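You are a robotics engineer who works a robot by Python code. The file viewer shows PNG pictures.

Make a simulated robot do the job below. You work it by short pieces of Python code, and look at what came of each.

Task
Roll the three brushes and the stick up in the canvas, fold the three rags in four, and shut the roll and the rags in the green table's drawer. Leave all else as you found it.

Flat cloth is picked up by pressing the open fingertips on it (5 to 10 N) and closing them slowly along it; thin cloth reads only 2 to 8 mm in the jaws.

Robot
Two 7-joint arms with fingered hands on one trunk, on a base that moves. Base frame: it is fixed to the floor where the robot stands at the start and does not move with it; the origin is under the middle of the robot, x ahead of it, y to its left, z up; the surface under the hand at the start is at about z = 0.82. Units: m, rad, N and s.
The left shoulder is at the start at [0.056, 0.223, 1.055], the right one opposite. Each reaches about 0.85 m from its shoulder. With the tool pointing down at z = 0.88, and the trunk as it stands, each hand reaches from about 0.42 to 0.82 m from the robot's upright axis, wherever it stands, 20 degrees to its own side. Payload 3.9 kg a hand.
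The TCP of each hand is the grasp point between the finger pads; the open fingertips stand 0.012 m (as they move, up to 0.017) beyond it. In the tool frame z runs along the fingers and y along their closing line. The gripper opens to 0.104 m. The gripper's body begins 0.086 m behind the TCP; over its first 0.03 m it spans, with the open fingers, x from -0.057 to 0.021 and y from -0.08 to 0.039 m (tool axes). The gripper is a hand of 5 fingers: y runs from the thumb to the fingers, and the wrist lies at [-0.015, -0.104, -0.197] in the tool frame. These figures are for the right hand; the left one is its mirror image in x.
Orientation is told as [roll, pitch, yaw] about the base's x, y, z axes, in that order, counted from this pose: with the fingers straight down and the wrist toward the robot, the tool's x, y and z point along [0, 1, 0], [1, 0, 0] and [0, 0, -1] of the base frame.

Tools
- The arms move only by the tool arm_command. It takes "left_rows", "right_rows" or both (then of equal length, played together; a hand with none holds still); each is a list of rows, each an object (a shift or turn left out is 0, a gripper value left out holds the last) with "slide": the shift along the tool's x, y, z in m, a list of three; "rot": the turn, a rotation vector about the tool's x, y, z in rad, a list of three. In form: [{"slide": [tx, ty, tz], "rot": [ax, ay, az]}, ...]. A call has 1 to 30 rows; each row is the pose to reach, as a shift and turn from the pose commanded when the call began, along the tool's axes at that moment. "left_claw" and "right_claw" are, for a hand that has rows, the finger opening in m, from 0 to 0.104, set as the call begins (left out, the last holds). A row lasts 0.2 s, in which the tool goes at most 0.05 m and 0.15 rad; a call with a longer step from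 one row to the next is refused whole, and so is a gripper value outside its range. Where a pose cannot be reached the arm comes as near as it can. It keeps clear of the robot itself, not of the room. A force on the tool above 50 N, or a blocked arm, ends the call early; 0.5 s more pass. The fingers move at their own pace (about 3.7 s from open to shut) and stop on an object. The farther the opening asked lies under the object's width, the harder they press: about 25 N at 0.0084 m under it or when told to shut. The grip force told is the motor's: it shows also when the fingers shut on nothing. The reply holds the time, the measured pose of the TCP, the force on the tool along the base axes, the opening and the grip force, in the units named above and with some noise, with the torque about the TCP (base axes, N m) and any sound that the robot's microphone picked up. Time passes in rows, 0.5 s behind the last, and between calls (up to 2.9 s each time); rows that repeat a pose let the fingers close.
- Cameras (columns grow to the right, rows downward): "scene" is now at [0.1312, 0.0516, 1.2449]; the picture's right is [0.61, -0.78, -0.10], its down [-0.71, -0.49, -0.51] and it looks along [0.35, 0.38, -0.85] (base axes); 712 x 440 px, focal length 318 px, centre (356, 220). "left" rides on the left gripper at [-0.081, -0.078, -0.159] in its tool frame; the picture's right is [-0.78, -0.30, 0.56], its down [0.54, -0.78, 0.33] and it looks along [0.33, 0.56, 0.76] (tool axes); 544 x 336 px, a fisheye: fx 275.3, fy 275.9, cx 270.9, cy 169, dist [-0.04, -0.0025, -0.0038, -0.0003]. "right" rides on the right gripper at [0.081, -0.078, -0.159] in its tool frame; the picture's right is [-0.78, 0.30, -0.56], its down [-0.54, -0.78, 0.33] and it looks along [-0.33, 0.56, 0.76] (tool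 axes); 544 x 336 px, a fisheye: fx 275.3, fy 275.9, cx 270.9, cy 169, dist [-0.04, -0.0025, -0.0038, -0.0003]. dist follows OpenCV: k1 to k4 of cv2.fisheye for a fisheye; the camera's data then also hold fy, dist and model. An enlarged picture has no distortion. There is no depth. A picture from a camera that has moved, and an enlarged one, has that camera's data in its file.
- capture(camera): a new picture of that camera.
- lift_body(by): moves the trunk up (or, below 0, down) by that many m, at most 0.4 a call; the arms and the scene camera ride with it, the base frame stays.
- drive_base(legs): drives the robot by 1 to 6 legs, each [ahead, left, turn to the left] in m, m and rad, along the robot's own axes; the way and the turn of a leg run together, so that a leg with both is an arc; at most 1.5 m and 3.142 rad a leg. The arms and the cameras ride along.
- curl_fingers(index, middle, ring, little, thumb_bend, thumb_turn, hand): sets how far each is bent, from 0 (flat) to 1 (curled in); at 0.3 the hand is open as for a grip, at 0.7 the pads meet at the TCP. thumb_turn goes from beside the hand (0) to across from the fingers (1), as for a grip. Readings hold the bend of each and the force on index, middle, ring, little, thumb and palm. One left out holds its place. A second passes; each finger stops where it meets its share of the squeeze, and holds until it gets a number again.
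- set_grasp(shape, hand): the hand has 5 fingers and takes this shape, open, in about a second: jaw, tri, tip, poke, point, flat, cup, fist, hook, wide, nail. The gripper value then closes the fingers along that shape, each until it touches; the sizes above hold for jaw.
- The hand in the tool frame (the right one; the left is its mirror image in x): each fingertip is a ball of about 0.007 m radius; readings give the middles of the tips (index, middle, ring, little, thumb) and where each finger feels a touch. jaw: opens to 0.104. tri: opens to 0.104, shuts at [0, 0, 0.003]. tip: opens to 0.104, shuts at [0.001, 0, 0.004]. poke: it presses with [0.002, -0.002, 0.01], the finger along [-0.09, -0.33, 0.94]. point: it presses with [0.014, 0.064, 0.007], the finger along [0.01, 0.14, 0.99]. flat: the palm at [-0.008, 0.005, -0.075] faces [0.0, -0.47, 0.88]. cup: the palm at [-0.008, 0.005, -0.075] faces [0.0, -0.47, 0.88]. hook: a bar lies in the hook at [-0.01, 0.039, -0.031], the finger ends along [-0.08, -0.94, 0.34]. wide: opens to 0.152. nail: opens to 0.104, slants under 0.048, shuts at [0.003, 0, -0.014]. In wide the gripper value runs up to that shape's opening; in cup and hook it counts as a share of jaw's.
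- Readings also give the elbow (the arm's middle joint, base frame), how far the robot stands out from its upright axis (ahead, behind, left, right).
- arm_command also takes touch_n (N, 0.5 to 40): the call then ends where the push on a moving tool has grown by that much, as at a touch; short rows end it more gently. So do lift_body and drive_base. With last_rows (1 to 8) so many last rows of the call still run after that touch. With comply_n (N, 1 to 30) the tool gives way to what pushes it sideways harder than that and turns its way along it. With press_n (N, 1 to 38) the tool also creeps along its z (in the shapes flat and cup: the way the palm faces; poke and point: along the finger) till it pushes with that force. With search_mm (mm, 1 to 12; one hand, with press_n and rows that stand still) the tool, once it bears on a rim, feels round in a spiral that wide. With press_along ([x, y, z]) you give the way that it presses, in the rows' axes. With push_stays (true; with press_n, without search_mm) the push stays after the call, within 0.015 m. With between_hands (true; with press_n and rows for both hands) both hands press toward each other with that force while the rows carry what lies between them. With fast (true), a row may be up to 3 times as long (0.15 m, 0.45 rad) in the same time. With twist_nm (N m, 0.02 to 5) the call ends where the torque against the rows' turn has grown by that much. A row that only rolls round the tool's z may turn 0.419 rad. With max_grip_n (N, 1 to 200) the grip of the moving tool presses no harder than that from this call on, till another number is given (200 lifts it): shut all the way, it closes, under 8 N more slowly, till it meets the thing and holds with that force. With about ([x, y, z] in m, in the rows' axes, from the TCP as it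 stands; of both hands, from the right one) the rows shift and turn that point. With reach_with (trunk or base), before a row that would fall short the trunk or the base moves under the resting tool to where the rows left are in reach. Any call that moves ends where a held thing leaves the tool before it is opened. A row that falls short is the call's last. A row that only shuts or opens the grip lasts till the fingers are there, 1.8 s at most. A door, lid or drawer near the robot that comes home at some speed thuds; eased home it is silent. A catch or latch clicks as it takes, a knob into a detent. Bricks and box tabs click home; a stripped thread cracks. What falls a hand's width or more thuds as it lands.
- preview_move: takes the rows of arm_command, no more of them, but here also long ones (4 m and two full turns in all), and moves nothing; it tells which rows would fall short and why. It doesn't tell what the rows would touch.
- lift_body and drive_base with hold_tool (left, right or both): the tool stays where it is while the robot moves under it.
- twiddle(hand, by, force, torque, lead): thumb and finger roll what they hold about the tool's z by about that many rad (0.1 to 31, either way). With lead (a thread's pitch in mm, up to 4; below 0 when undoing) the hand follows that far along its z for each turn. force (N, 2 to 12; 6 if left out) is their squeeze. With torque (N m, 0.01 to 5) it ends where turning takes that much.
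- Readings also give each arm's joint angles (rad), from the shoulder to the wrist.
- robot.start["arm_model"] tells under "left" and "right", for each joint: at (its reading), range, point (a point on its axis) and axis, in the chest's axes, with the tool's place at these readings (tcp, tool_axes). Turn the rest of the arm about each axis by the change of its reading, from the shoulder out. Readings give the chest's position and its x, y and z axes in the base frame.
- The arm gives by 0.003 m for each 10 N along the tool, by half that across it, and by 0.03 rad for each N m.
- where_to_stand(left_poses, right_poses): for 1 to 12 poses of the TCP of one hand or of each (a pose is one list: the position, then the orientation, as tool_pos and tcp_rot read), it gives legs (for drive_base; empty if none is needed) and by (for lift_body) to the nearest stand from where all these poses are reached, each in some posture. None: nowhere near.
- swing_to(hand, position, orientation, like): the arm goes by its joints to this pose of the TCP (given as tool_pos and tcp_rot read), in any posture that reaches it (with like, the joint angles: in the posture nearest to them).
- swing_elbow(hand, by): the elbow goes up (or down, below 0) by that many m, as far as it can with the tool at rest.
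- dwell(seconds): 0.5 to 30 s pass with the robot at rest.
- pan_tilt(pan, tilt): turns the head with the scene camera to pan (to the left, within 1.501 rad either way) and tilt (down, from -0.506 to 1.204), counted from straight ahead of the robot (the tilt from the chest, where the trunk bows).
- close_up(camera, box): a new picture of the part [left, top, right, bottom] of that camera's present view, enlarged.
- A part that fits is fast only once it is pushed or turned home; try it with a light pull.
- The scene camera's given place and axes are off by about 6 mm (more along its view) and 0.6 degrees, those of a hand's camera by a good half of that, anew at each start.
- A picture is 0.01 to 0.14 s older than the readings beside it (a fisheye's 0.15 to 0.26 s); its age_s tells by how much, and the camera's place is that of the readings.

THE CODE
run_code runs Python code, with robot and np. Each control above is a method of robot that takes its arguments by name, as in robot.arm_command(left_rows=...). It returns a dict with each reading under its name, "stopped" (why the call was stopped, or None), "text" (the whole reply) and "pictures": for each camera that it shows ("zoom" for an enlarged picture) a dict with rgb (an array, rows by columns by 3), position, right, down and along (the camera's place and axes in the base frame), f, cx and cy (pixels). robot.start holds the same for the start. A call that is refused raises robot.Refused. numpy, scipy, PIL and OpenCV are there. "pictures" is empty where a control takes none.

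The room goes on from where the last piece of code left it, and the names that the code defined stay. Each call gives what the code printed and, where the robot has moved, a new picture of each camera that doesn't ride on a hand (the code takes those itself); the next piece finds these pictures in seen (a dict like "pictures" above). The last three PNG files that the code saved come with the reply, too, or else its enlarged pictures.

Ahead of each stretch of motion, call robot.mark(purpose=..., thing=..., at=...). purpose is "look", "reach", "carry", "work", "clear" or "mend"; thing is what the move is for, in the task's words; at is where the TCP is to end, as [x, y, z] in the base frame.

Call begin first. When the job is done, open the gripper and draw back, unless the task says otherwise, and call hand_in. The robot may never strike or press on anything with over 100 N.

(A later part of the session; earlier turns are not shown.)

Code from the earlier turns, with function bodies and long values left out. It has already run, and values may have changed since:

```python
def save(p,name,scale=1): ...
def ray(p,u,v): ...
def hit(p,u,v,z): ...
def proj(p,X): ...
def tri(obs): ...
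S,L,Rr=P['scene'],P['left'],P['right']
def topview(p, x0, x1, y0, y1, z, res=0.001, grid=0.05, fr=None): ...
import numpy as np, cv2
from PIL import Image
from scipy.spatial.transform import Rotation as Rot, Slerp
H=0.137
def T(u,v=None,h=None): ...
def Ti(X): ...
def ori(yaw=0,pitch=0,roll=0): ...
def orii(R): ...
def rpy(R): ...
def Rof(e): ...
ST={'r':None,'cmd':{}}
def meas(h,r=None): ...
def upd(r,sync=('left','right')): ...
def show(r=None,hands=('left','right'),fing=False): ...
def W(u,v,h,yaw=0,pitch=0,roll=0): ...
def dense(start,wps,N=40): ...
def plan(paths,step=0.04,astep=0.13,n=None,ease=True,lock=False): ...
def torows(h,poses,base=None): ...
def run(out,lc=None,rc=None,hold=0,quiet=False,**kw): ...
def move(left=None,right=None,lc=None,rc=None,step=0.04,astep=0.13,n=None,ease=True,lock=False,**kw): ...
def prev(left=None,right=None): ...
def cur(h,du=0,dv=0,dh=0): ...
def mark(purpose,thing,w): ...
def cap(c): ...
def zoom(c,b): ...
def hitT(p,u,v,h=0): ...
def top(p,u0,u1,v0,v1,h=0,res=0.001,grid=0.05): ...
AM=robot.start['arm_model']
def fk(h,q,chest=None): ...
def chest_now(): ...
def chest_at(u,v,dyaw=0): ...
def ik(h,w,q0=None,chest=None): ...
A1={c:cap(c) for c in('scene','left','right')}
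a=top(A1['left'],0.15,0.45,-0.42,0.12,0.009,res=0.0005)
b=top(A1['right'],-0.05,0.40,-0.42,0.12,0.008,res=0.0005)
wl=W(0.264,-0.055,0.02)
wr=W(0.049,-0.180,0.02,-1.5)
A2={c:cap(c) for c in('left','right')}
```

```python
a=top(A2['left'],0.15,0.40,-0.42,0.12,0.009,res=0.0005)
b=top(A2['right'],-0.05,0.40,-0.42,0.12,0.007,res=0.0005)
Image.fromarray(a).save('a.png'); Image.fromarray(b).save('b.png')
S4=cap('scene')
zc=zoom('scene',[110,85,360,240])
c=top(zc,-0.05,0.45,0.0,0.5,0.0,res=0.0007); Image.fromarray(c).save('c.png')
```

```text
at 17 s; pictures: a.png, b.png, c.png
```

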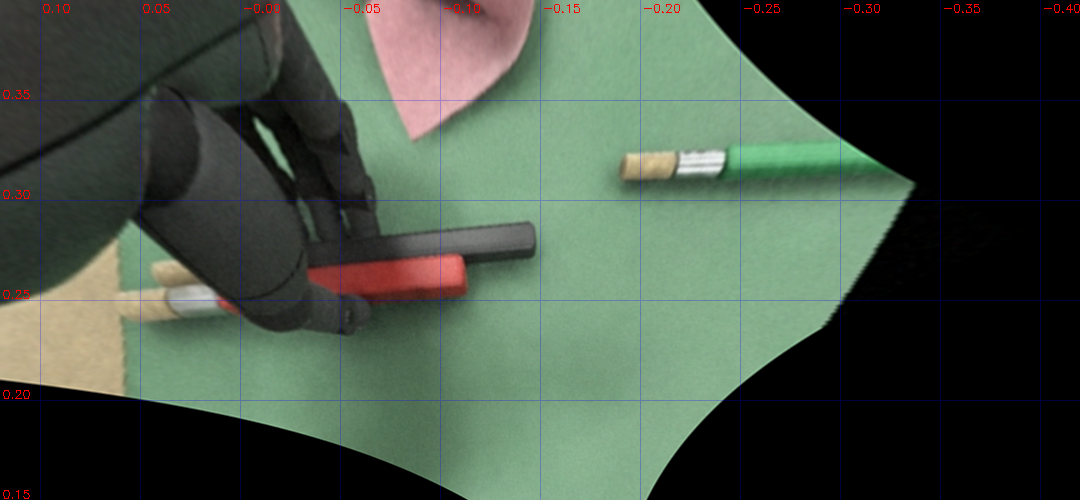

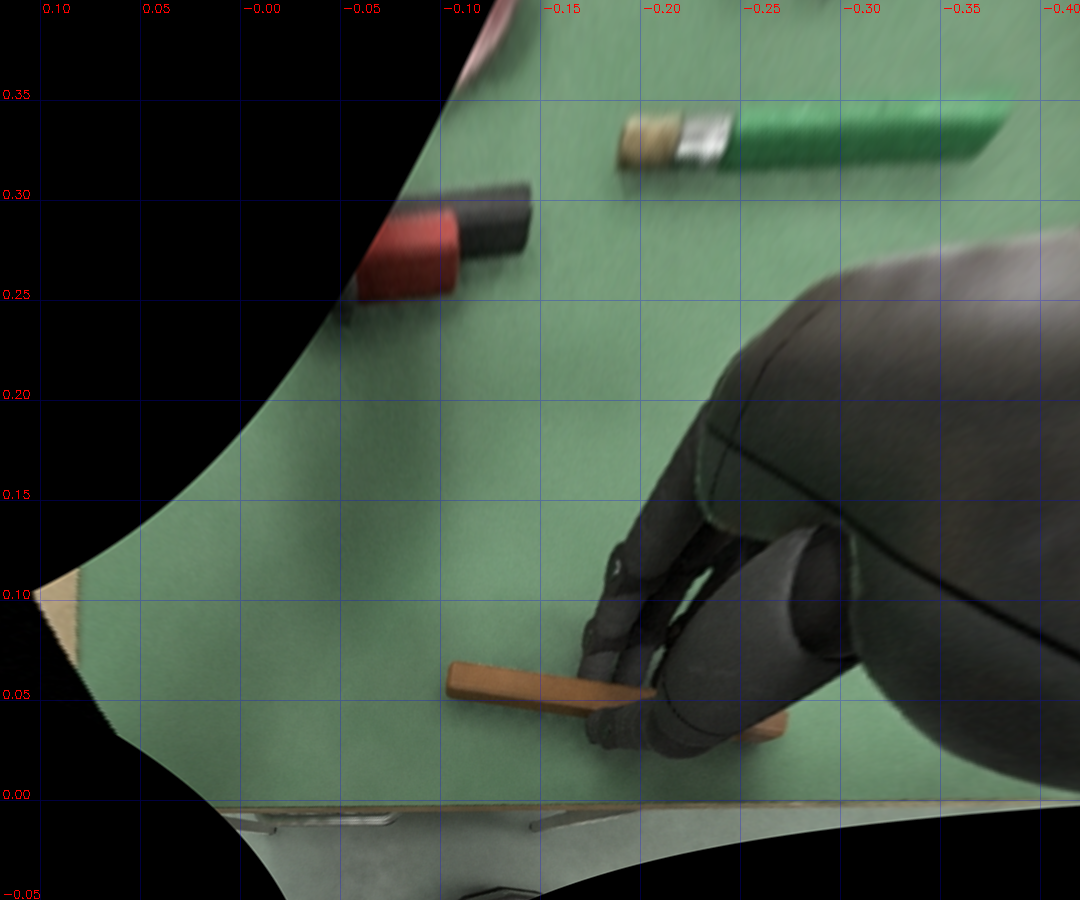

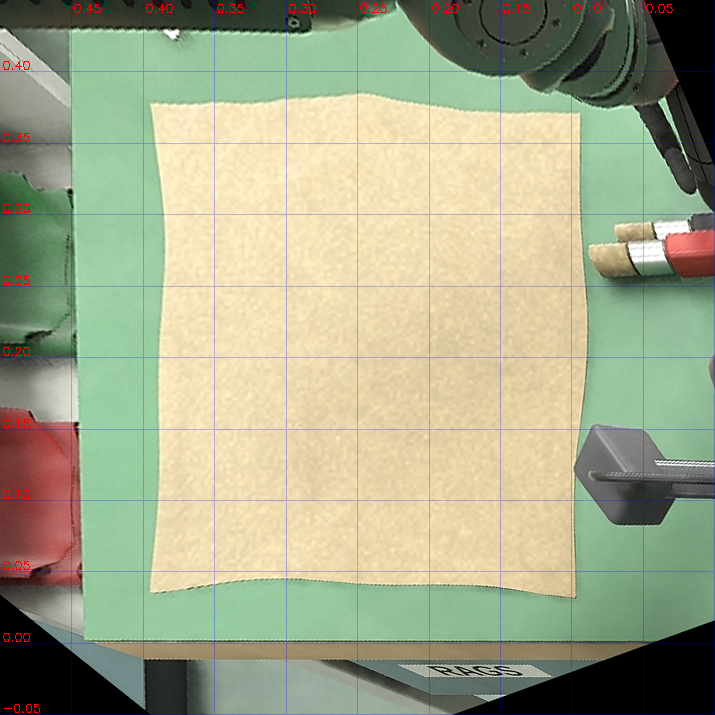

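```python
wl=W(0.169,0.211,0.024,-5); wr=W(0.288,-0.275,0.020,9)
mark('carry','red and black brushes to the canvas; stick to the green brush',wl)
r=move(left=[W(0.26,-0.04,0.055,-1),W(0.18,0.18,0.06,-5),wl],right=[W(0.06,-0.185,0.05,-1),W(0.27,-0.268,0.05,8),wr],step=0.035)
A3={c:cap(c) for c in('left','right')}
a=top(A3['left'],0.0,0.42,0.0,0.45,0.0,res=0.0006)
b=top(A3['right'],0.2,0.45,-0.45,-0.1,0.007,res=0.0005)
Image.fromarray(a).save('a.png'); Image.fromarray(b).save('b.png'); save(A3['left'],'left.png',2)
```

```text
left uvh [0.1681 0.2106 0.0218] ypr [-4.9  0.  -0.3] F [-0.1 -0.2 -0.6] w 0.0218 gf 14.2 ff [8.2, 2.4, 2.4, 0.0, 13.0, 0.0] q [-0.33  1.54  0.49  1.52  1.56 -0.92 -0.02]
right uvh [ 0.2892 -0.2742  0.0199] ypr [9.3 0.1 0.3] F [-0.5 -0.1 -0.4] w 0.0065 gf 14.2 ff [6.6, 6.2, 0.8, 0.0, 13.4, 0.0] q [ 1.69 -0.12 -1.54  0.85 -2.05  1.07 -2.36]
  > left_touch: [[-0.007, 0.0111, 0.0031], [0.0097, 0.011, 0.0037], [0.0252, 0.0107, 0.0005], -, [0.0002, -0.0175, 0.0035]]
  > right_touch: [[0.007, 0.0049, 0.0041], [-0.0102, 0.0042, 0.0039], [-0.0275, 0.0029, 0.0014], -, [0.0002, -0.0094, 0.0029]]
  > left joints allow a turn about the tool's z of: [1.396, -2.793]
  > right joints allow a turn about the tool's z of: [0.524, -0.349]
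at 21 s; pictures: scene, a.png, b.png, left.png
```

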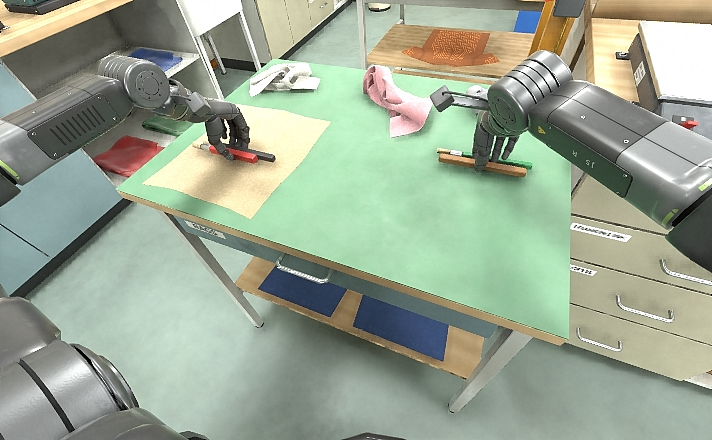

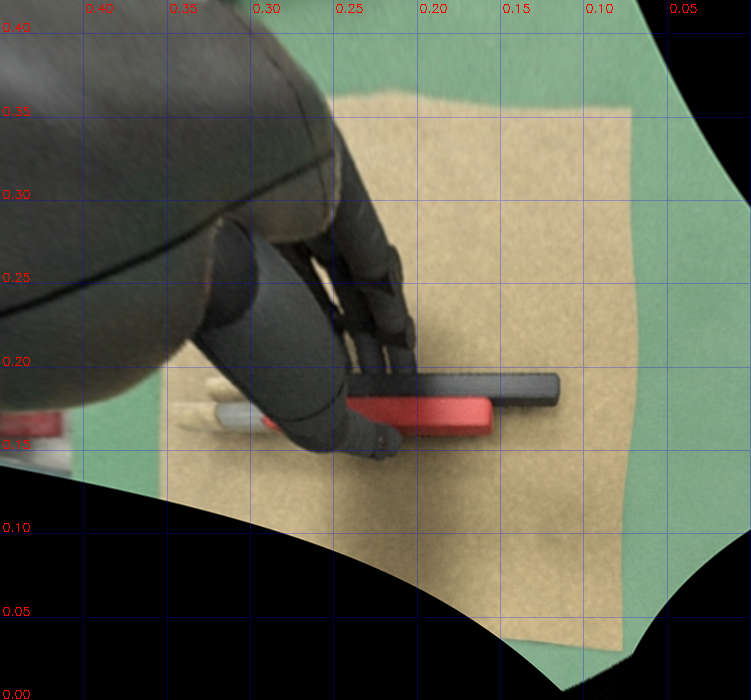

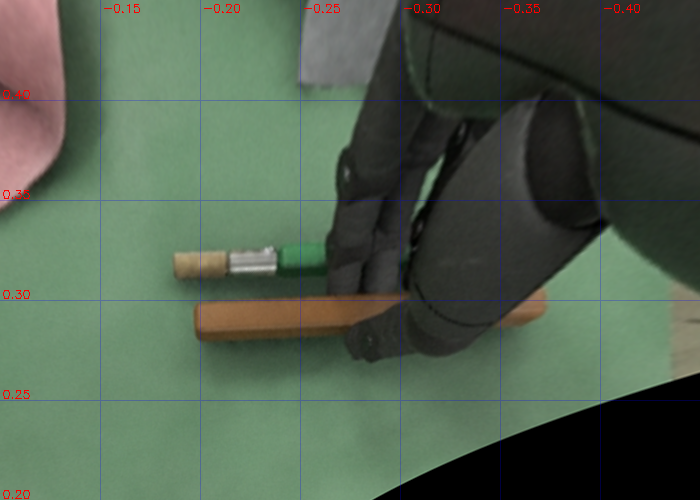

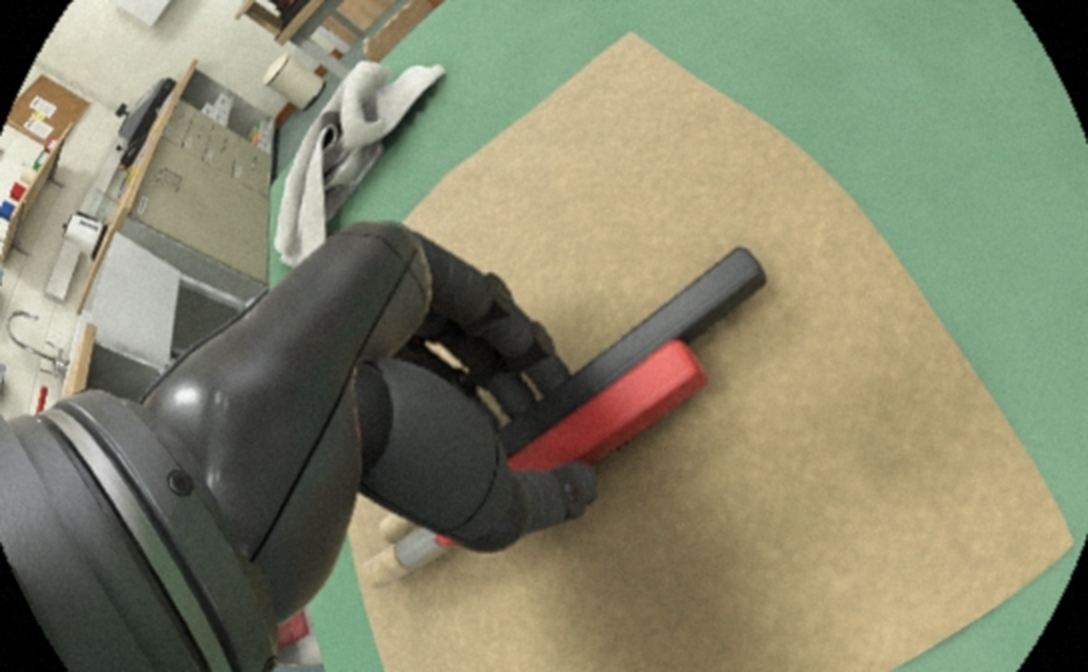

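```python
wl=W(0.168,0.205,0.0145,-5); wr=W(0.287,-0.273,0.0125,8.5)
r=move(left=[wl],right=[wr],step=0.004,ease=False,touch_n=3)
mark('clear','brushes and stick',cur('left',0,0,0.04))
r=move(left=[cur('left')],right=[cur('right')],lc=0.042,rc=0.017,n=1,hold=3)
show(fing=True)
A4={c:cap(c) for c in('left','right')}
save(A4['left'],'left.png',2); save(A4['right'],'right.png',2)
```

```text
STOPPED: stopped in row 3 (right hand): the force on the tool changed by as much as was asked; the commanded pose now lies on the row's line, as far along as the tool got
left uvh [0.1681 0.2052 0.0156] ypr [-4.9 -0.1 -0.2] F [ 0.2 -0.2 -0.2] w 0.0221 gf 14.3 ff [8.6, 1.9, 2.6, 0.0, 13.1, 0.1] q [-0.34  1.54  0.48  1.53  1.55 -0.89  0.  ]
right uvh [ 0.2872 -0.2725  0.0137] ypr [ 8.3  0.  -0.4] F [0.2 0.1 1.6] w 0.0057 gf 14.3 ff [7.4, 8.2, 1.0, 0.0, 14.7, 0.0] q [ 1.69 -0.13 -1.56  0.85 -2.08  1.08 -2.33]
  > left_touch: [[-0.0063, 0.0123, 0.0037], [0.0101, 0.0109, 0.0034], [0.027, 0.0093, 0.0003], -, [-0.0009, -0.0184, 0.0029]]
  > right_touch: [[0.0071, 0.0056, 0.0035], [-0.0113, 0.0035, 0.0031], [-0.0279, 0.0023, 0.0008], -, [-0.0006, -0.0101, 0.0036]]
  > left joints allow a turn about the tool's z of: [1.396, -2.967]
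  > right joints allow a turn about the tool's z of: [0.524, -0.349]
  > stopped in row 3 (right hand): the force on the tool changed by as much as was asked; the commanded pose now lies on the row's line, as far along as the tool got
left uvh [0.1681 0.2052 0.0158] ypr [-4.9 -0.1 -0.2] F [ 0.4 -0.1  0.2] w 0.04 gf 0.1 ff [0.0, 0.0, 0.0, 0.0, 0.1, 0.0] q [-0.34  1.54  0.48  1.53  1.55 -0.89  0.  ]
right uvh [ 0.2867 -0.2733  0.0136] ypr [ 8.3  0.  -0.4] F [-0.4 -0.   0.5] w 0.0156 gf 0.0 ff [0.0, 0.6, 0.0, 0.0, 0.1, 0.1] q [ 1.69 -0.12 -1.56  0.86 -2.08  1.08 -2.33]
  > right_touch: [-, [-0.0125, 0.0288, 0.0024], -, -, -]
  > left joints allow a turn about the tool's z of: [1.396, -2.967]
  > right joints allow a turn about the tool's z of: [0.524, -0.349]
left uvh [0.1681 0.2052 0.0158] ypr [-4.9 -0.1 -0.2] F [ 0.4 -0.1  0.2] w 0.04 gf 0.1 ff [0.0, 0.0, 0.0, 0.0, 0.1, 0.0] q [-0.34  1.54  0.48  1.53  1.55 -0.89  0.  ]
  tips [[0.1953, 0.1968, 0.0117], [0.1966, 0.2136, 0.0126], [0.1983, 0.2305, 0.0153], [0.2015, 0.2456, 0.0274], [0.1389, 0.2074, 0.0124]] bend [0.54, 0.54, 0.54, 0.54, 0.55, 1.0]
right uvh [ 0.2867 -0.2733  0.0136] ypr [ 8.3  0.  -0.4] F [-0.4 -0.   0.5] w 0.0156 gf 0.0 ff [0.0, 0.6, 0.0, 0.0, 0.1, 0.1] q [ 1.69 -0.12 -1.56  0.86 -2.08  1.08 -2.33]
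  tips [[0.3007, -0.2648, 0.0099], [0.3026, -0.2827, 0.0114], [0.3039, -0.2989, 0.0133], [0.3041, -0.3136, 0.0257], [0.2678, -0.2756, 0.0098]] bend [0.63, 0.65, 0.66, 0.69, 0.64, 1.0]
  > right_touch: [-, [-0.0125, 0.0288, 0.0024], -, -, -]
  > left joints allow a turn about the tool's z of: [1.396, -2.967]
  > right joints allow a turn about the tool's z of: [0.524, -0.349]
at 27 s; pictures: scene, left.png, right.png
```

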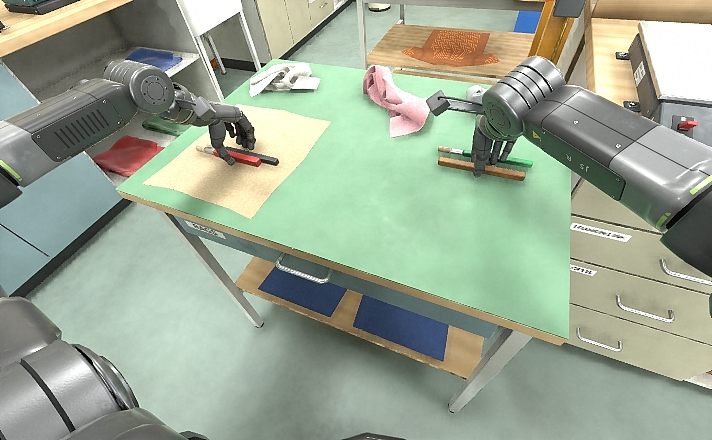

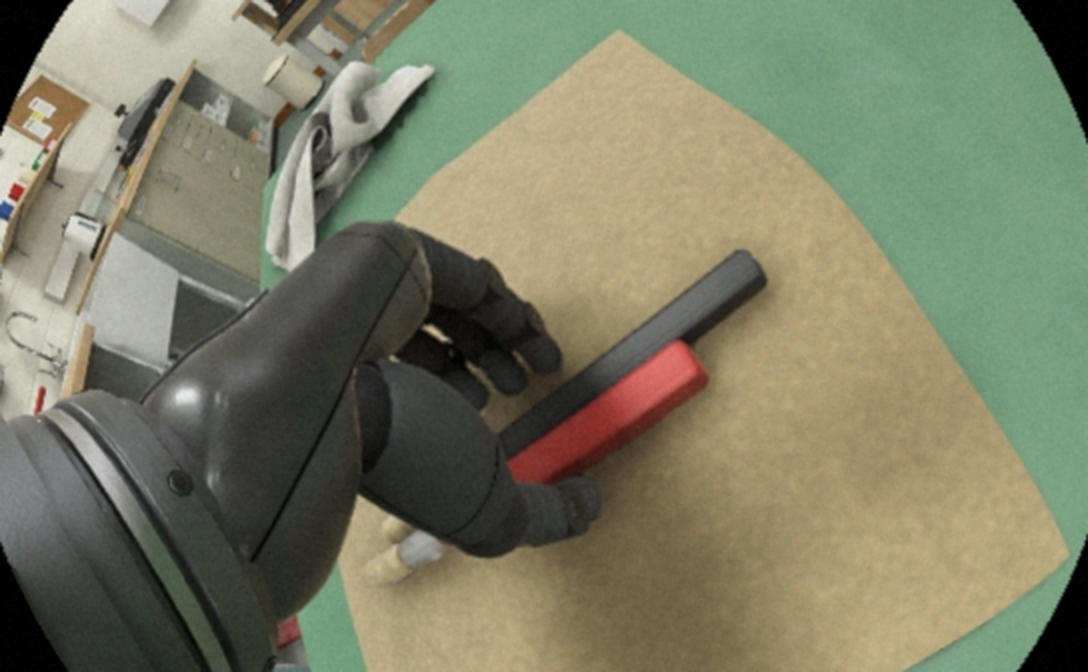

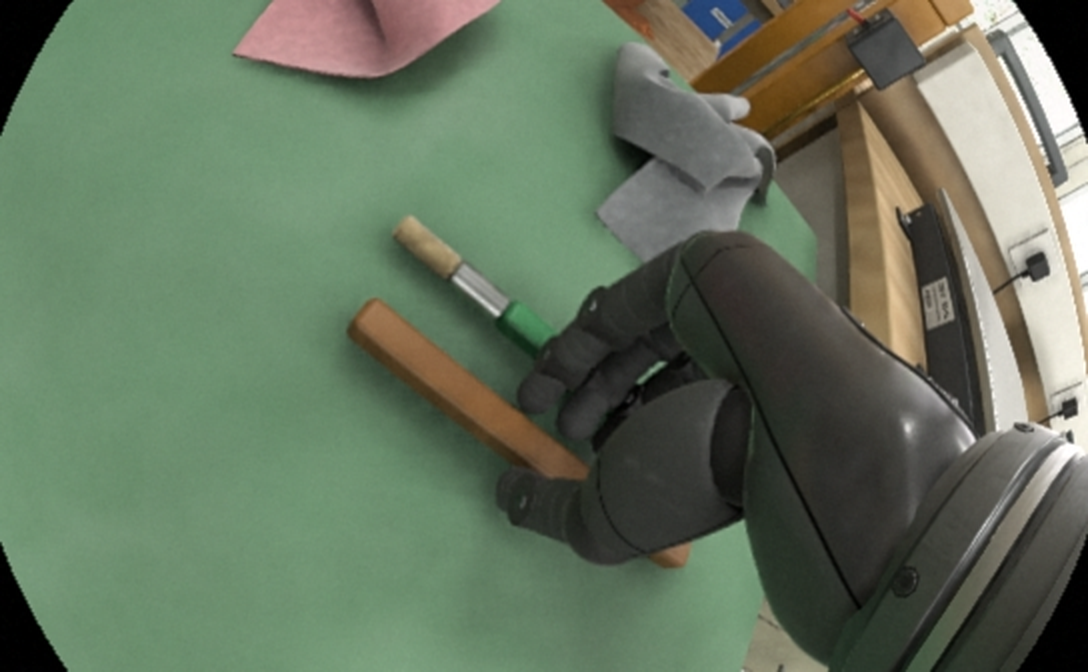

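```python
mark('reach','stick and green brush',W(0.303,-0.282,0.0125))
r=move(left=[cur('left',0,0,0.03)],right=[cur('right',-0.001,0,0.022)],step=0.02,quiet=True)
r=move(left=[W(0.13,0.15,0.075,-5),W(0.07,0.03,0.085,-8)],right=[W(0.298,-0.279,0.04,5),W(0.303,-0.282,0.034,3)],rc=0.076,step=0.03,n=8)
A5={c:cap(c) for c in('left','right')}
b=top(A5['right'],0.2,0.45,-0.45,-0.1,0.007,res=0.0005)
a=top(A5['left'],0.0,0.42,0.0,0.45,0.008,res=0.0006)
Image.fromarray(a).save('a.png'); Image.fromarray(b).save('b.png')
show(fing=True)
```

```text
left uvh [0.0697 0.0295 0.0841] ypr [-7.7  0.   0.4] F [ 0.5  0.6 -0.1] w 0.0398 gf 0.1 ff [0.0, 0.0, 0.1, 0.1, 0.0, 0.0] q [-0.25  1.4   0.7   2.26  1.26 -1.35  0.58]
right uvh [ 0.3031 -0.2806  0.0345] ypr [ 3.3 -0.3  0.4] F [-0.8  0.2 -0.2] w 0.0767 gf 0.0 ff [0.0, 0.1, 0.0, 0.1, 0.0, 0.1] q [ 1.72 -0.17 -1.54  0.74 -2.06  1.1  -2.32]
  > left joints allow a turn about the tool's z of: [3.491, -2.618]
  > right joints allow a turn about the tool's z of: [0.349, -0.349]
left uvh [0.0697 0.0295 0.0841] ypr [-7.7  0.   0.4] F [ 0.5  0.6 -0.1] w 0.0398 gf 0.1 ff [0.0, 0.0, 0.1, 0.1, 0.0, 0.0] q [-0.25  1.4   0.7   2.26  1.26 -1.35  0.58]
  tips [[0.0964, 0.0198, 0.0799], [0.0986, 0.0365, 0.081], [0.1011, 0.0533, 0.0839], [0.1051, 0.0681, 0.0961], [0.0406, 0.0332, 0.0808]] bend [0.54, 0.54, 0.54, 0.54, 0.55, 1.0]
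right uvh [ 0.3031 -0.2806  0.0345] ypr [ 3.3 -0.3  0.4] F [-0.8  0.2 -0.2] w 0.0767 gf 0.0 ff [0.0, 0.1, 0.0, 0.1, 0.0, 0.1] q [ 1.72 -0.17 -1.54  0.74 -2.06  1.1  -2.32]
  tips [[0.3473, -0.2726, 0.0311], [0.3497, -0.2889, 0.0301], [0.3497, -0.3041, 0.0339], [0.3513, -0.3205, 0.0482], [0.2572, -0.2825, 0.0312]] bend [0.41, 0.41, 0.41, 0.42, 0.41, 0.99]
  > left joints allow a turn about the tool's z of: [3.491, -2.618]
  > right joints allow a turn about the tool's z of: [0.349, -0.349]
at 30 s; pictures: scene, a.png, b.png
```

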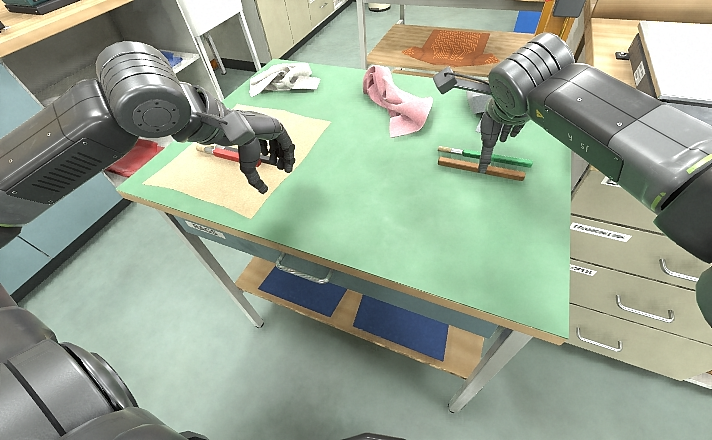

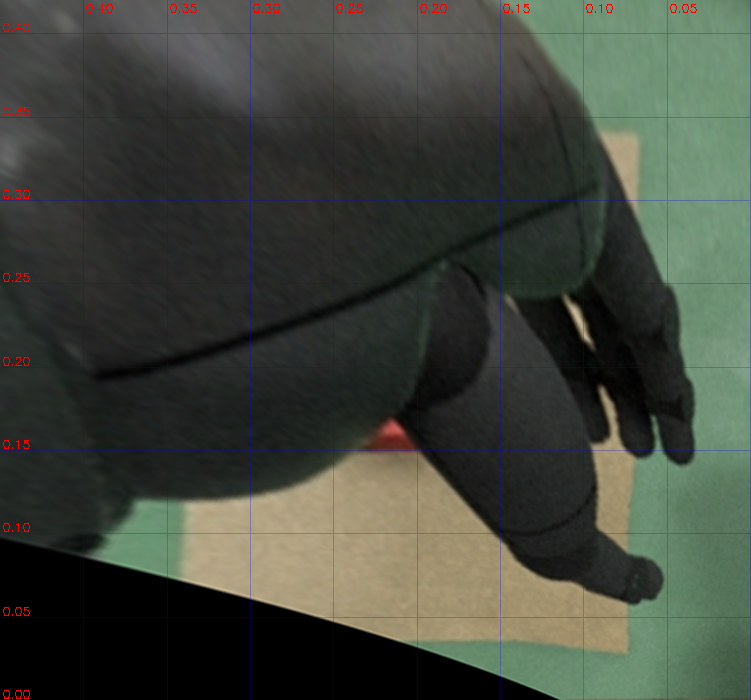

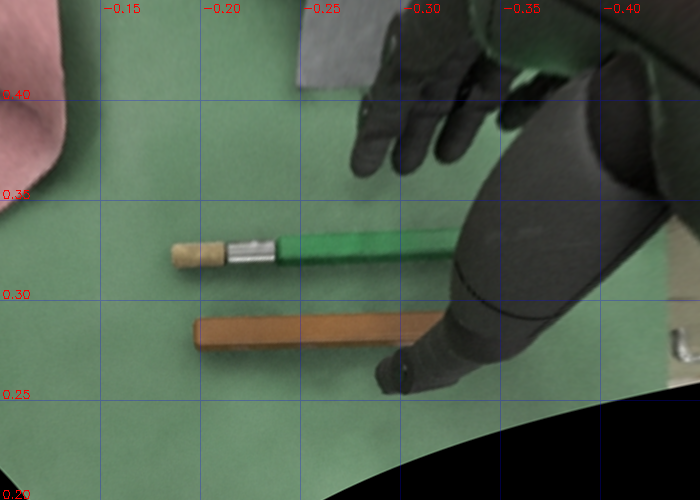

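```python
r=move(right=[W(0.305,-0.283,0.0122,4)],step=0.01,quiet=True)
r=move(right=[W(0.305,-0.283,0.0122,4)],rc=0.0,max_grip_n=12,n=1,hold=9)
show(hands=['right'],fing=True)
A6=cap('right')
b=top(A6,0.2,0.45,-0.45,-0.1,0.007,res=0.0005); Image.fromarray(b).save('b.png'); save(A6,'right.png',2)
import itertools
rng=np.random.default_rng(0)
def reach(h,w,ch,seeds):
    best=None
    for q0 in seeds:
        q,e=ik(h,w,q0,ch)
        if best is None or e<best[1]: best=(q,e)
        if e<0.002: break
    return best
seedsR=[np.array([1.7,-0.1,-1.5,1.2,-2.1,1.3,-2.0]),np.array([1.0,0.1,0.3,1.5,0.1,1.4,-0.3]),np.array([1.2,0.8,-0.8,1.5,-2.5,1.5,-2.5]),np.array([0.5,0.8,-0.6,1.5,-1.5,1.0,0.2])]
print(AM['right']['range'])
```

```text
right uvh [ 0.3055 -0.2833  0.0122] ypr [ 4.2 -0.2 -0.2] F [ 0.1 -0.   0.9] w 0.0213 gf 12.1 ff [3.8, 1.1, 1.5, 0.1, 5.1, 0.0] q [ 1.69 -0.17 -1.56  0.72 -2.06  1.06 -2.34]
  > right_touch: [[0.007, 0.0095, 0.0069], [-0.0106, 0.0066, 0.0045], [-0.027, 0.0058, 0.0002], -, [0.0003, -0.0179, 0.0033]]
  > right joints allow a turn about the tool's z of: [0.349, -0.349]
right uvh [ 0.3055 -0.2833  0.0122] ypr [ 4.2 -0.2 -0.2] F [ 0.1 -0.   0.9] w 0.0213 gf 12.1 ff [3.8, 1.1, 1.5, 0.1, 5.1, 0.0] q [ 1.69 -0.17 -1.56  0.72 -2.06  1.06 -2.34]
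  tips [[0.3197, -0.2761, 0.0084], [0.3187, -0.2932, 0.0079], [0.3192, -0.311, 0.0126], [0.3515, -0.3231, 0.0236], [0.2818, -0.2857, 0.0096]] bend [0.65, 0.65, 0.67, 0.44, 0.58, 1.0]
  > right_touch: [[0.007, 0.0095, 0.0069], [-0.0106, 0.0066, 0.0045], [-0.027, 0.0058, 0.0002], -, [0.0003, -0.0179, 0.0033]]
  > right joints allow a turn about the tool's z of: [0.349, -0.349]
[[-1.15192, 2.96706], [-0.40143, 2.56563], [-2.56563, 2.56563], [0.03491, 2.51327], [-2.86234, 2.86234], [-2.00713, 2.00713], [-3.00197, 3.00197]]
at 35 s; pictures: scene, b.png, right.png
```

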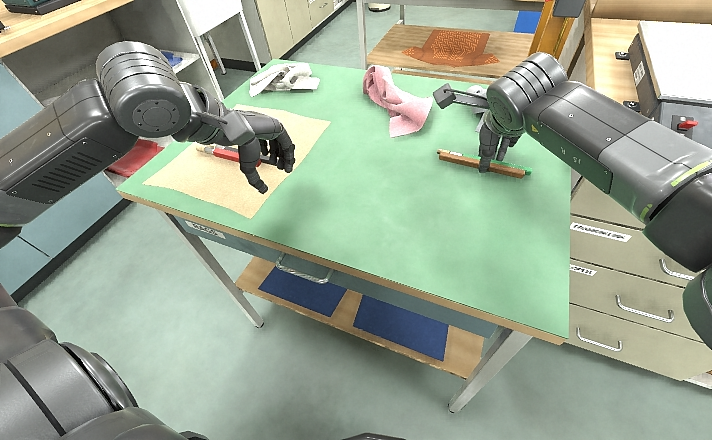

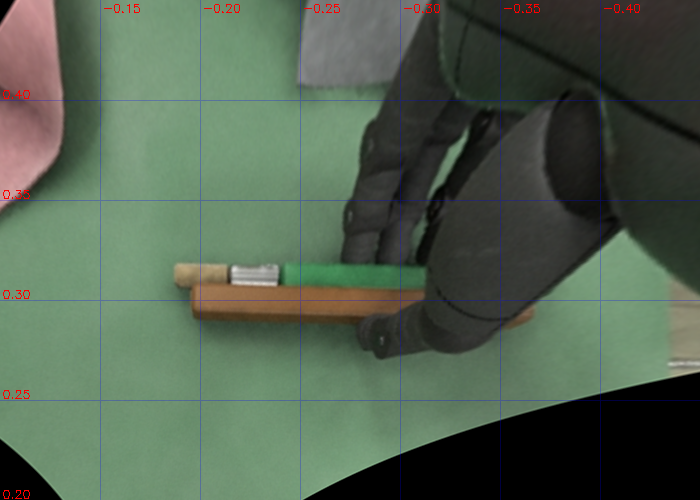

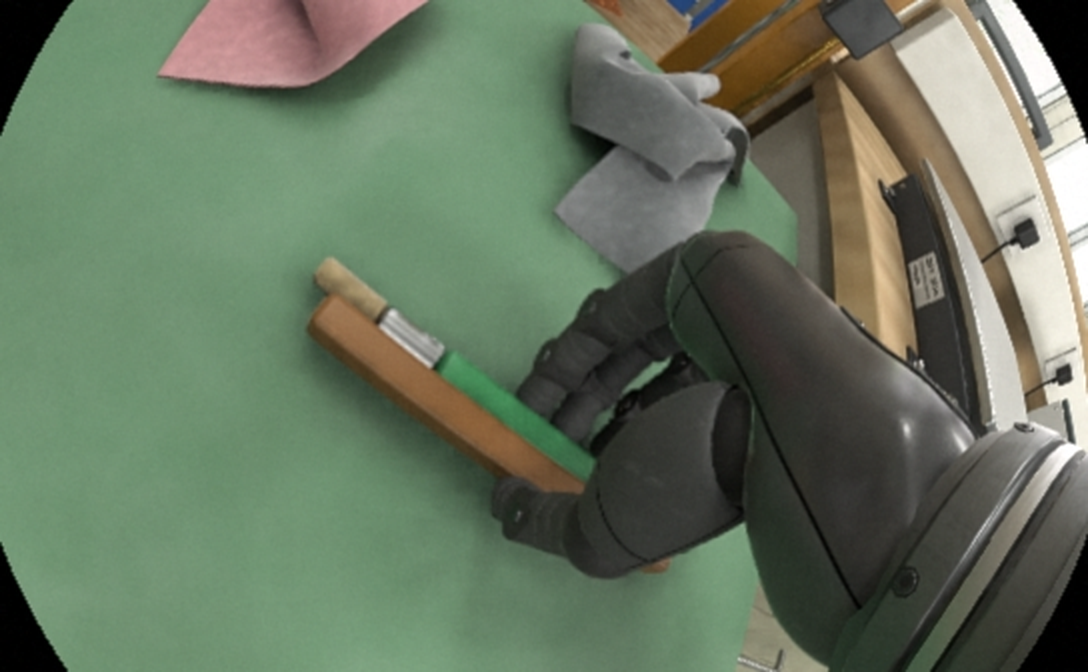

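```python
for ub,dz in((-0.42,0),(-0.37,0),(-0.37,0.1),(-0.33,0.0)):
    c,Rc=chest_at(ub,0.2135); ch=(c+np.array([0,0,dz]),Rc)
    print('base',ub,'dz',dz)
    for u in(0.055,0.165,0.25,0.33):
        s=''
        for th in(-45,-20,0,25,45,60):
            q,e=reach('right',W(u,0.14,0.025,0,th),ch,seedsR)
            s+=' %d:%s'%(th,'ok' if e<0.002 else '%.3f'%e)
        print('  u',u,s)
```

```text
base -0.42 dz 0
  u 0.055  -45:ok -20:ok 0:ok 25:ok 45:ok 60:ok
  u 0.165  -45:ok -20:ok 0:ok 25:ok 45:ok 60:0.018
  u 0.25  -45:ok -20:ok 0:ok 25:ok 45:0.038 60:0.076
  u 0.33  -45:ok -20:ok 0:ok 25:0.040 45:0.091 60:0.129
base -0.37 dz 0
  u 0.055  -45:ok -20:ok 0:ok 25:ok 45:ok 60:ok
  u 0.165  -45:ok -20:ok 0:ok 25:ok 45:ok 60:ok
  u 0.25  -45:ok -20:ok 0:ok 25:ok 45:0.005 60:0.042
  u 0.33  -45:ok -20:ok 0:ok 25:0.007 45:0.058 60:0.096
base -0.37 dz 0.1
  u 0.055  -45:ok -20:ok 0:ok 25:ok 45:ok 60:ok
  u 0.165  -45:ok -20:ok 0:ok 25:ok 45:ok 60:ok
  u 0.25  -45:ok -20:ok 0:ok 25:ok 45:0.010 60:0.048
  u 0.33  -45:ok -20:ok 0:ok 25:0.011 45:0.062 60:0.100
base -0.33 dz 0.0
  u 0.055  -45:0.013 -20:0.021 0:ok 25:ok 45:ok 60:ok
  u 0.165  -45:ok -20:ok 0:ok 25:ok 45:ok 60:ok
  u 0.25  -45:ok -20:ok 0:ok 25:ok 45:ok 60:0.015
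  u 0.33  -45:ok -20:ok 0:ok 25:ok 45:0.032 60:0.069
at 35 s; pictures: none, as the robot has not moved
```

```python
lib2=r'''
def base_now():
    x,y,hd=ST['r']['robot x, y, heading']; q=Ti([x,y,0]); return np.array([q[0],q[1],hd-H])
def leg_to(u,v,dyaw=0):
    x,y,hd=ST['r']['robot x, y, heading']; t=T(u,v,0)[:2]; ph=H+dyaw-hd
    c,s=np.cos(hd),np.sin(hd); d=np.array([[c,s],[-s,c]])@(t-np.array([x,y]))
    if abs(ph)>1e-4:
        V=np.array([[np.sin(ph)/ph,-(1-np.cos(ph))/ph],[(1-np.cos(ph))/ph,np.sin(ph)/ph]]); d=np.linalg.solve(V,d)
    return [float(d[0]),float(d[1]),float(ph)]
def before_drive(w,u,v,dyaw=0):
    x,y,hd=ST['r']['robot x, y, heading']; t=T(u,v,0); t[2]=0
    Rz=Rot.from_euler('z',hd-H-dyaw).as_matrix()
    return (np.array([x,y,0])+Rz@(w[0]-t),Rz@w[1])
'''
exec(lib2); open('lib.py','a').write(lib2)
wt=W(0.168,0.20,0.05,5)
w0=before_drive(wt,-0.375,0.2135)
mark('carry','stick and green brush to the canvas',W(0.168,0.21,0.03,5))
r=move(right=[cur('right',-0.005,0,0.03),w0],step=0.03)
upd(robot.lift_body(by=0.07)); show()
print(leg_to(-0.375,0.2135))
upd(robot.drive_base(legs=[leg_to(-0.375,0.2135)])); show(); print(base_now(),ST['r']['chest position'],ST['r']['chest axes'],ST['r']['stands out'])
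upd(robot.pan_tilt(pan=0.0,tilt=0.68))
A7={c:cap(c) for c in('scene','left','right')}
save(A7['right'],'right.png',2)
```

```text
STOPPED: stopped in row 3 (right hand): the held thing left the tool; the commanded pose is now the measured one
right uvh [ 0.2831 -0.2908  0.0452] ypr [ 2.9 -0.5 -0.2] F [-0.6 -0.1 -0.8] w 0.0182 gf 12.1 ff [6.7, 2.8, 2.6, 0.0, 12.0, 0.0] q [ 1.75 -0.08 -1.56  0.94 -2.07  1.16 -2.21]
  > right_touch: [[0.0072, 0.0102, 0.0048], [-0.0102, 0.0066, 0.003], [-0.0277, 0.0061, 0.0008], -, [0.0002, -0.0171, 0.0034]]
  > right joints allow a turn about the tool's z of: [0.698, -0.524]
  > stopped in row 3 (right hand): the held thing left the tool; the commanded pose is now the measured one
left uvh [0.0705 0.0298 0.1528] ypr [-7.8 -0.1  0.4] F [-0.1  0.4  0.1] w 0.0398 gf 0.2 ff [0.0, 0.1, 0.0, 0.0, 0.1, 0.0] q [ 0.1   1.38  0.25  2.18  1.21 -1.36  0.57]
right uvh [ 0.2841 -0.2899  0.1133] ypr [ 3.  -0.4 -0. ] F [-0.2 -0.3 -0.8] w 0.0182 gf 12.3 ff [6.3, 3.6, 2.0, 0.1, 12.1, 0.0] q [ 1.71 -0.15 -1.72  0.74 -1.88  1.03 -2.3 ]
  > right_touch: [[0.0054, 0.0092, 0.0043], [-0.0108, 0.0078, 0.0049], [-0.0272, 0.0062, 0.0004], -, [-0.0001, -0.0171, 0.003]]
[-0.019839417381160452, 0.5162772293406523, 0.136]
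left uvh [0.0365 0.6105 0.155 ] ypr [-0.2 -0.2  0.5] F [0.  0.1 0.3] w 0.0398 gf 0.0 ff [0.0, 0.1, 0.1, 0.0, 0.0, 0.0] q [ 0.1   1.38  0.25  2.19  1.21 -1.36  0.57]
right uvh [0.2922 0.3219 0.1152] ypr [10.8 -0.4 -0.1] F [-0.  -0.3 -0.8] w 0.0182 gf 12.4 ff [6.3, 3.6, 2.0, 0.0, 12.0, 0.1] q [ 1.71 -0.15 -1.72  0.74 -1.88  1.03 -2.3 ]
  > right_touch: [[0.0059, 0.0097, 0.0041], [-0.0114, 0.0073, 0.0057], [-0.0267, 0.0059, 0.0004], -, [0.0003, -0.0174, 0.0028]]
[-0.3723  0.2234  0.    ] [-0.0623, 0.5219, 1.1325] [[0.9879, 0.1351, -0.0768], [-0.1355, 0.9908, -0.0011], [0.0759, 0.0115, 0.997]] [0.72, 0.39, 0.62, 0.28]
at 45 s; pictures: scene, right.png
```

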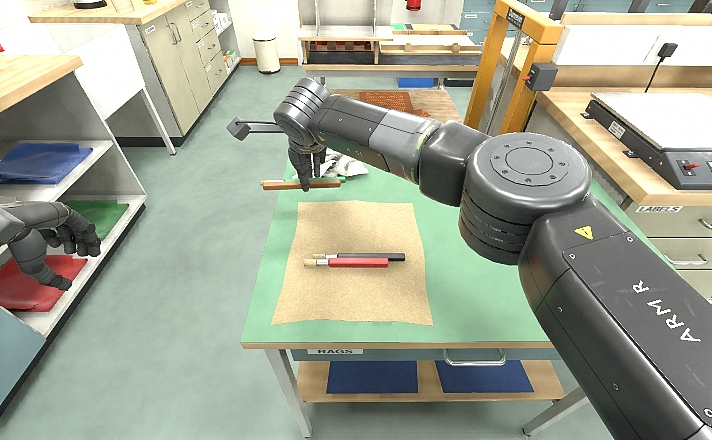

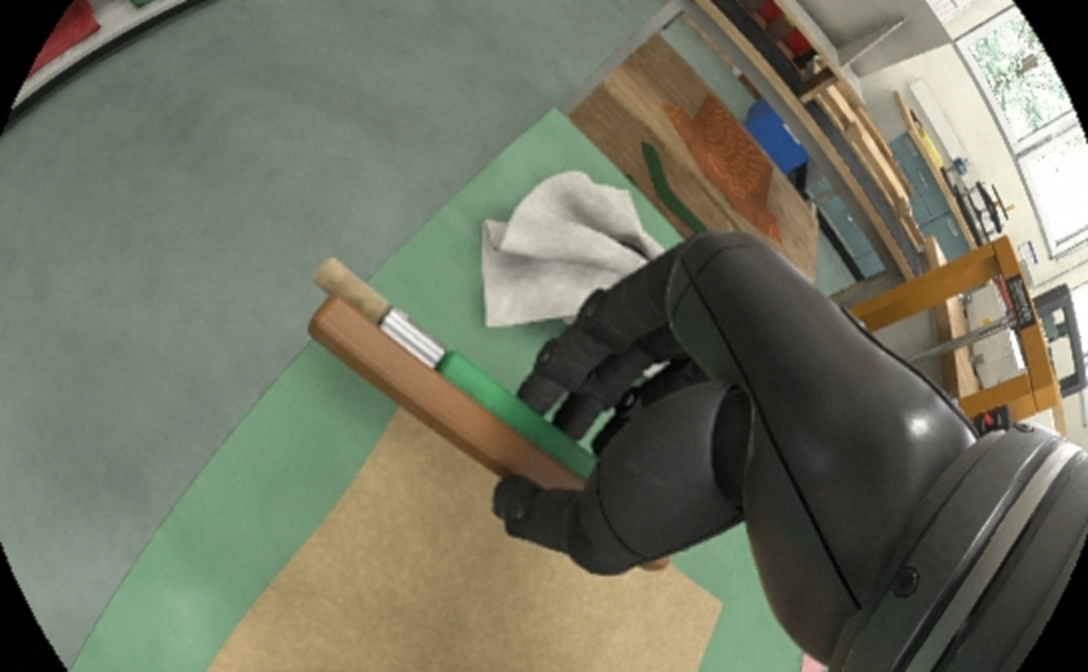

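```python
c=top(A7['scene'],-0.05,0.45,0.0,0.5,0.0,res=0.0007); Image.fromarray(c).save('c.png')
r=move(right=[W(0.19,0.23,0.075,6),W(0.169,0.213,0.045,5)],left=[W(0.03,0.50,0.12,0)],step=0.035)
A8=cap('right')
b=top(A8,0.0,0.3,0.05,0.4,0.016,res=0.0004); Image.fromarray(b).save('b.png'); save(A8,'right.png',2)
```

```text
left uvh [0.0297 0.4996 0.1205] ypr [-0.1 -0.1  0.4] F [0.  0.1 0.3] w 0.0398 gf 0.1 ff [0.0, 0.1, 0.1, 0.1, 0.0, 0.0] q [ 0.65  1.1  -0.38  2.39  0.92 -1.63  0.87]
right uvh [0.1682 0.2132 0.0451] ypr [4.9 0.  0. ] F [-0.  -0.1 -0.7] w 0.0187 gf 12.4 ff [6.6, 3.7, 1.2, 0.0, 11.3, 0.1] q [ 1.66  0.35 -1.8   1.68 -2.24  1.2  -1.69]
  > right_touch: [[0.0058, 0.0099, 0.0041], [-0.0113, 0.0078, 0.0033], [-0.0272, 0.0078, 0.0028], -, [-0.0006, -0.0172, 0.0026]]
  > left joints allow a turn about the tool's z of: [4.014, -2.094]
  > right joints allow a turn about the tool's z of: [2.094, -0.873]
at 50 s; pictures: scene, c.png, b.png, right.png
```

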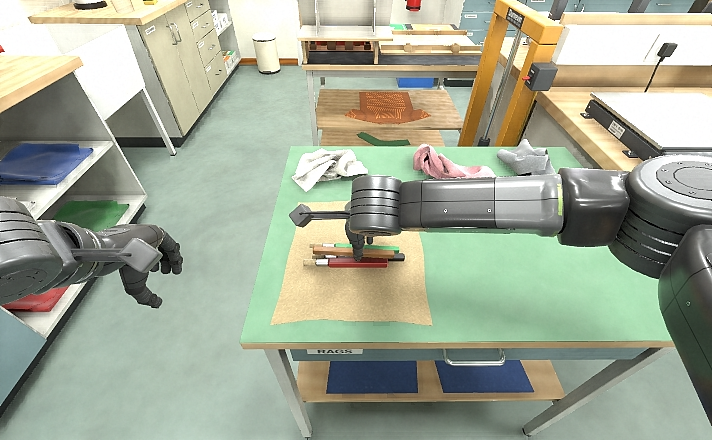

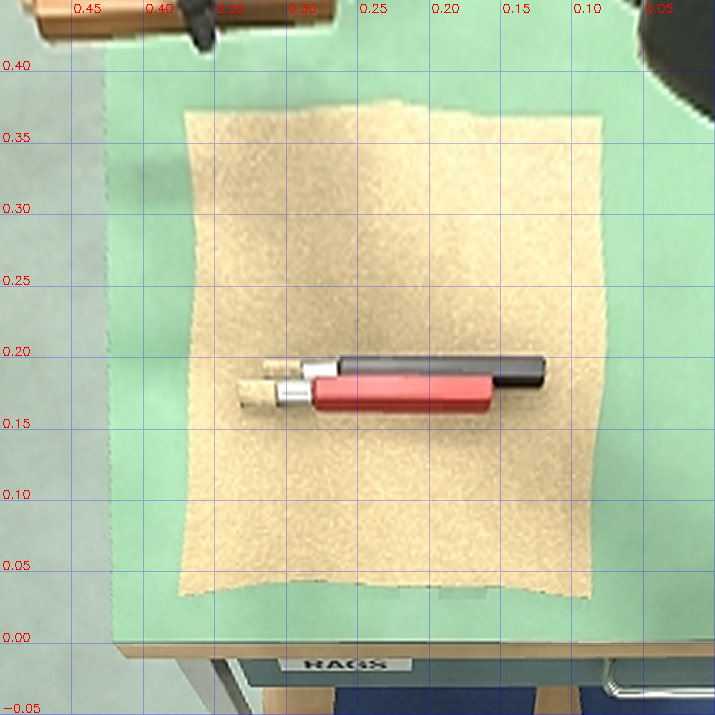

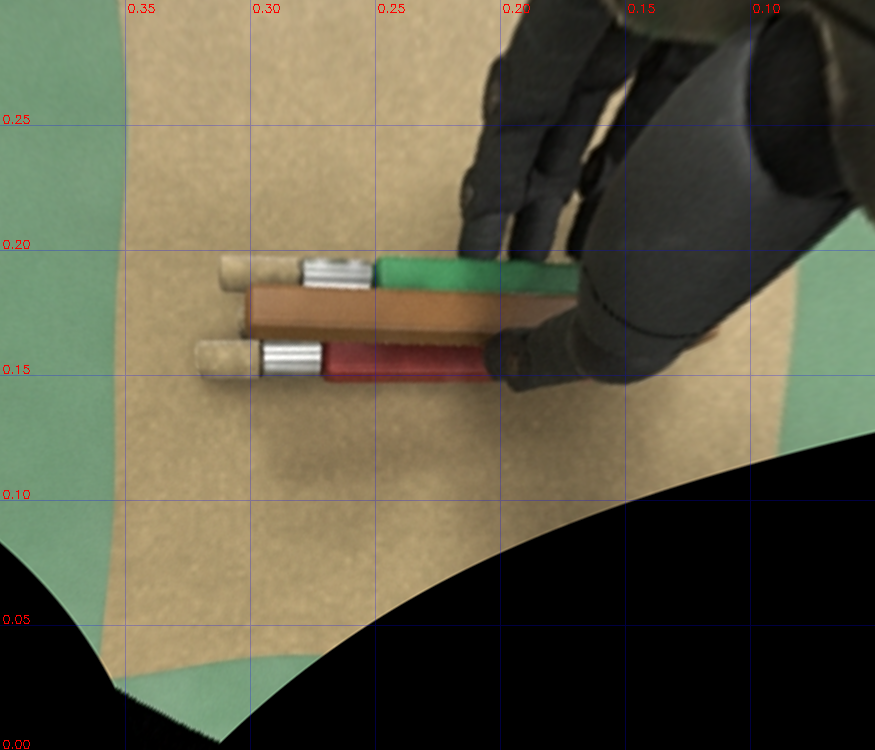

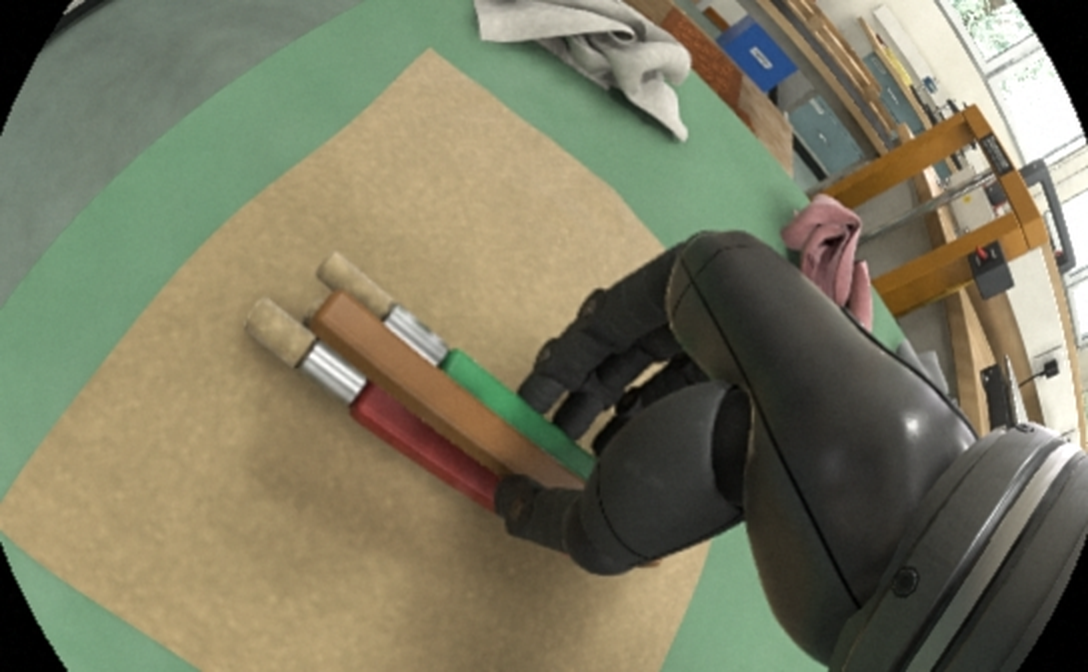

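```python
r=move(right=[W(0.167,0.212,0.036,5.8)],step=0.01,quiet=True)
r=move(right=[W(0.167,0.212,0.024,5.8)],step=0.002,ease=False,touch_n=1.5)
print(ST['cmd']['right'][0],Ti(ST['cmd']['right'][0]))
A8=cap('right'); save(A8,'right.png',2)
```

```text
STOPPED: stopped in row 7 (right hand): the force on the tool changed by as much as was asked; the commanded pose now lies on the row's line, as far along as the tool got
right uvh [0.1671 0.212  0.0279] ypr [ 5.7  0.1 -0.1] F [-0.3 -0.5  0.7] w 0.0203 gf 11.9 ff [6.3, 4.1, 1.8, 0.0, 12.2, 0.1] q [ 1.63  0.35 -1.82  1.67 -2.27  1.17 -1.69]
  > right_touch: [[0.0057, 0.0098, 0.0039], [-0.0104, 0.0079, 0.0045], [-0.0258, 0.0058, 0.0001], -, [0.0002, -0.0169, 0.0031]]
  > right joints allow a turn about the tool's z of: [2.094, -0.873]
  > stopped in row 7 (right hand): the force on the tool changed by as much as was asked; the commanded pose now lies on the row's line, as far along as the tool got
[0.4781 0.5856 0.8479] [0.1671 0.212  0.0279]
at 55 s; pictures: scene, right.png
```

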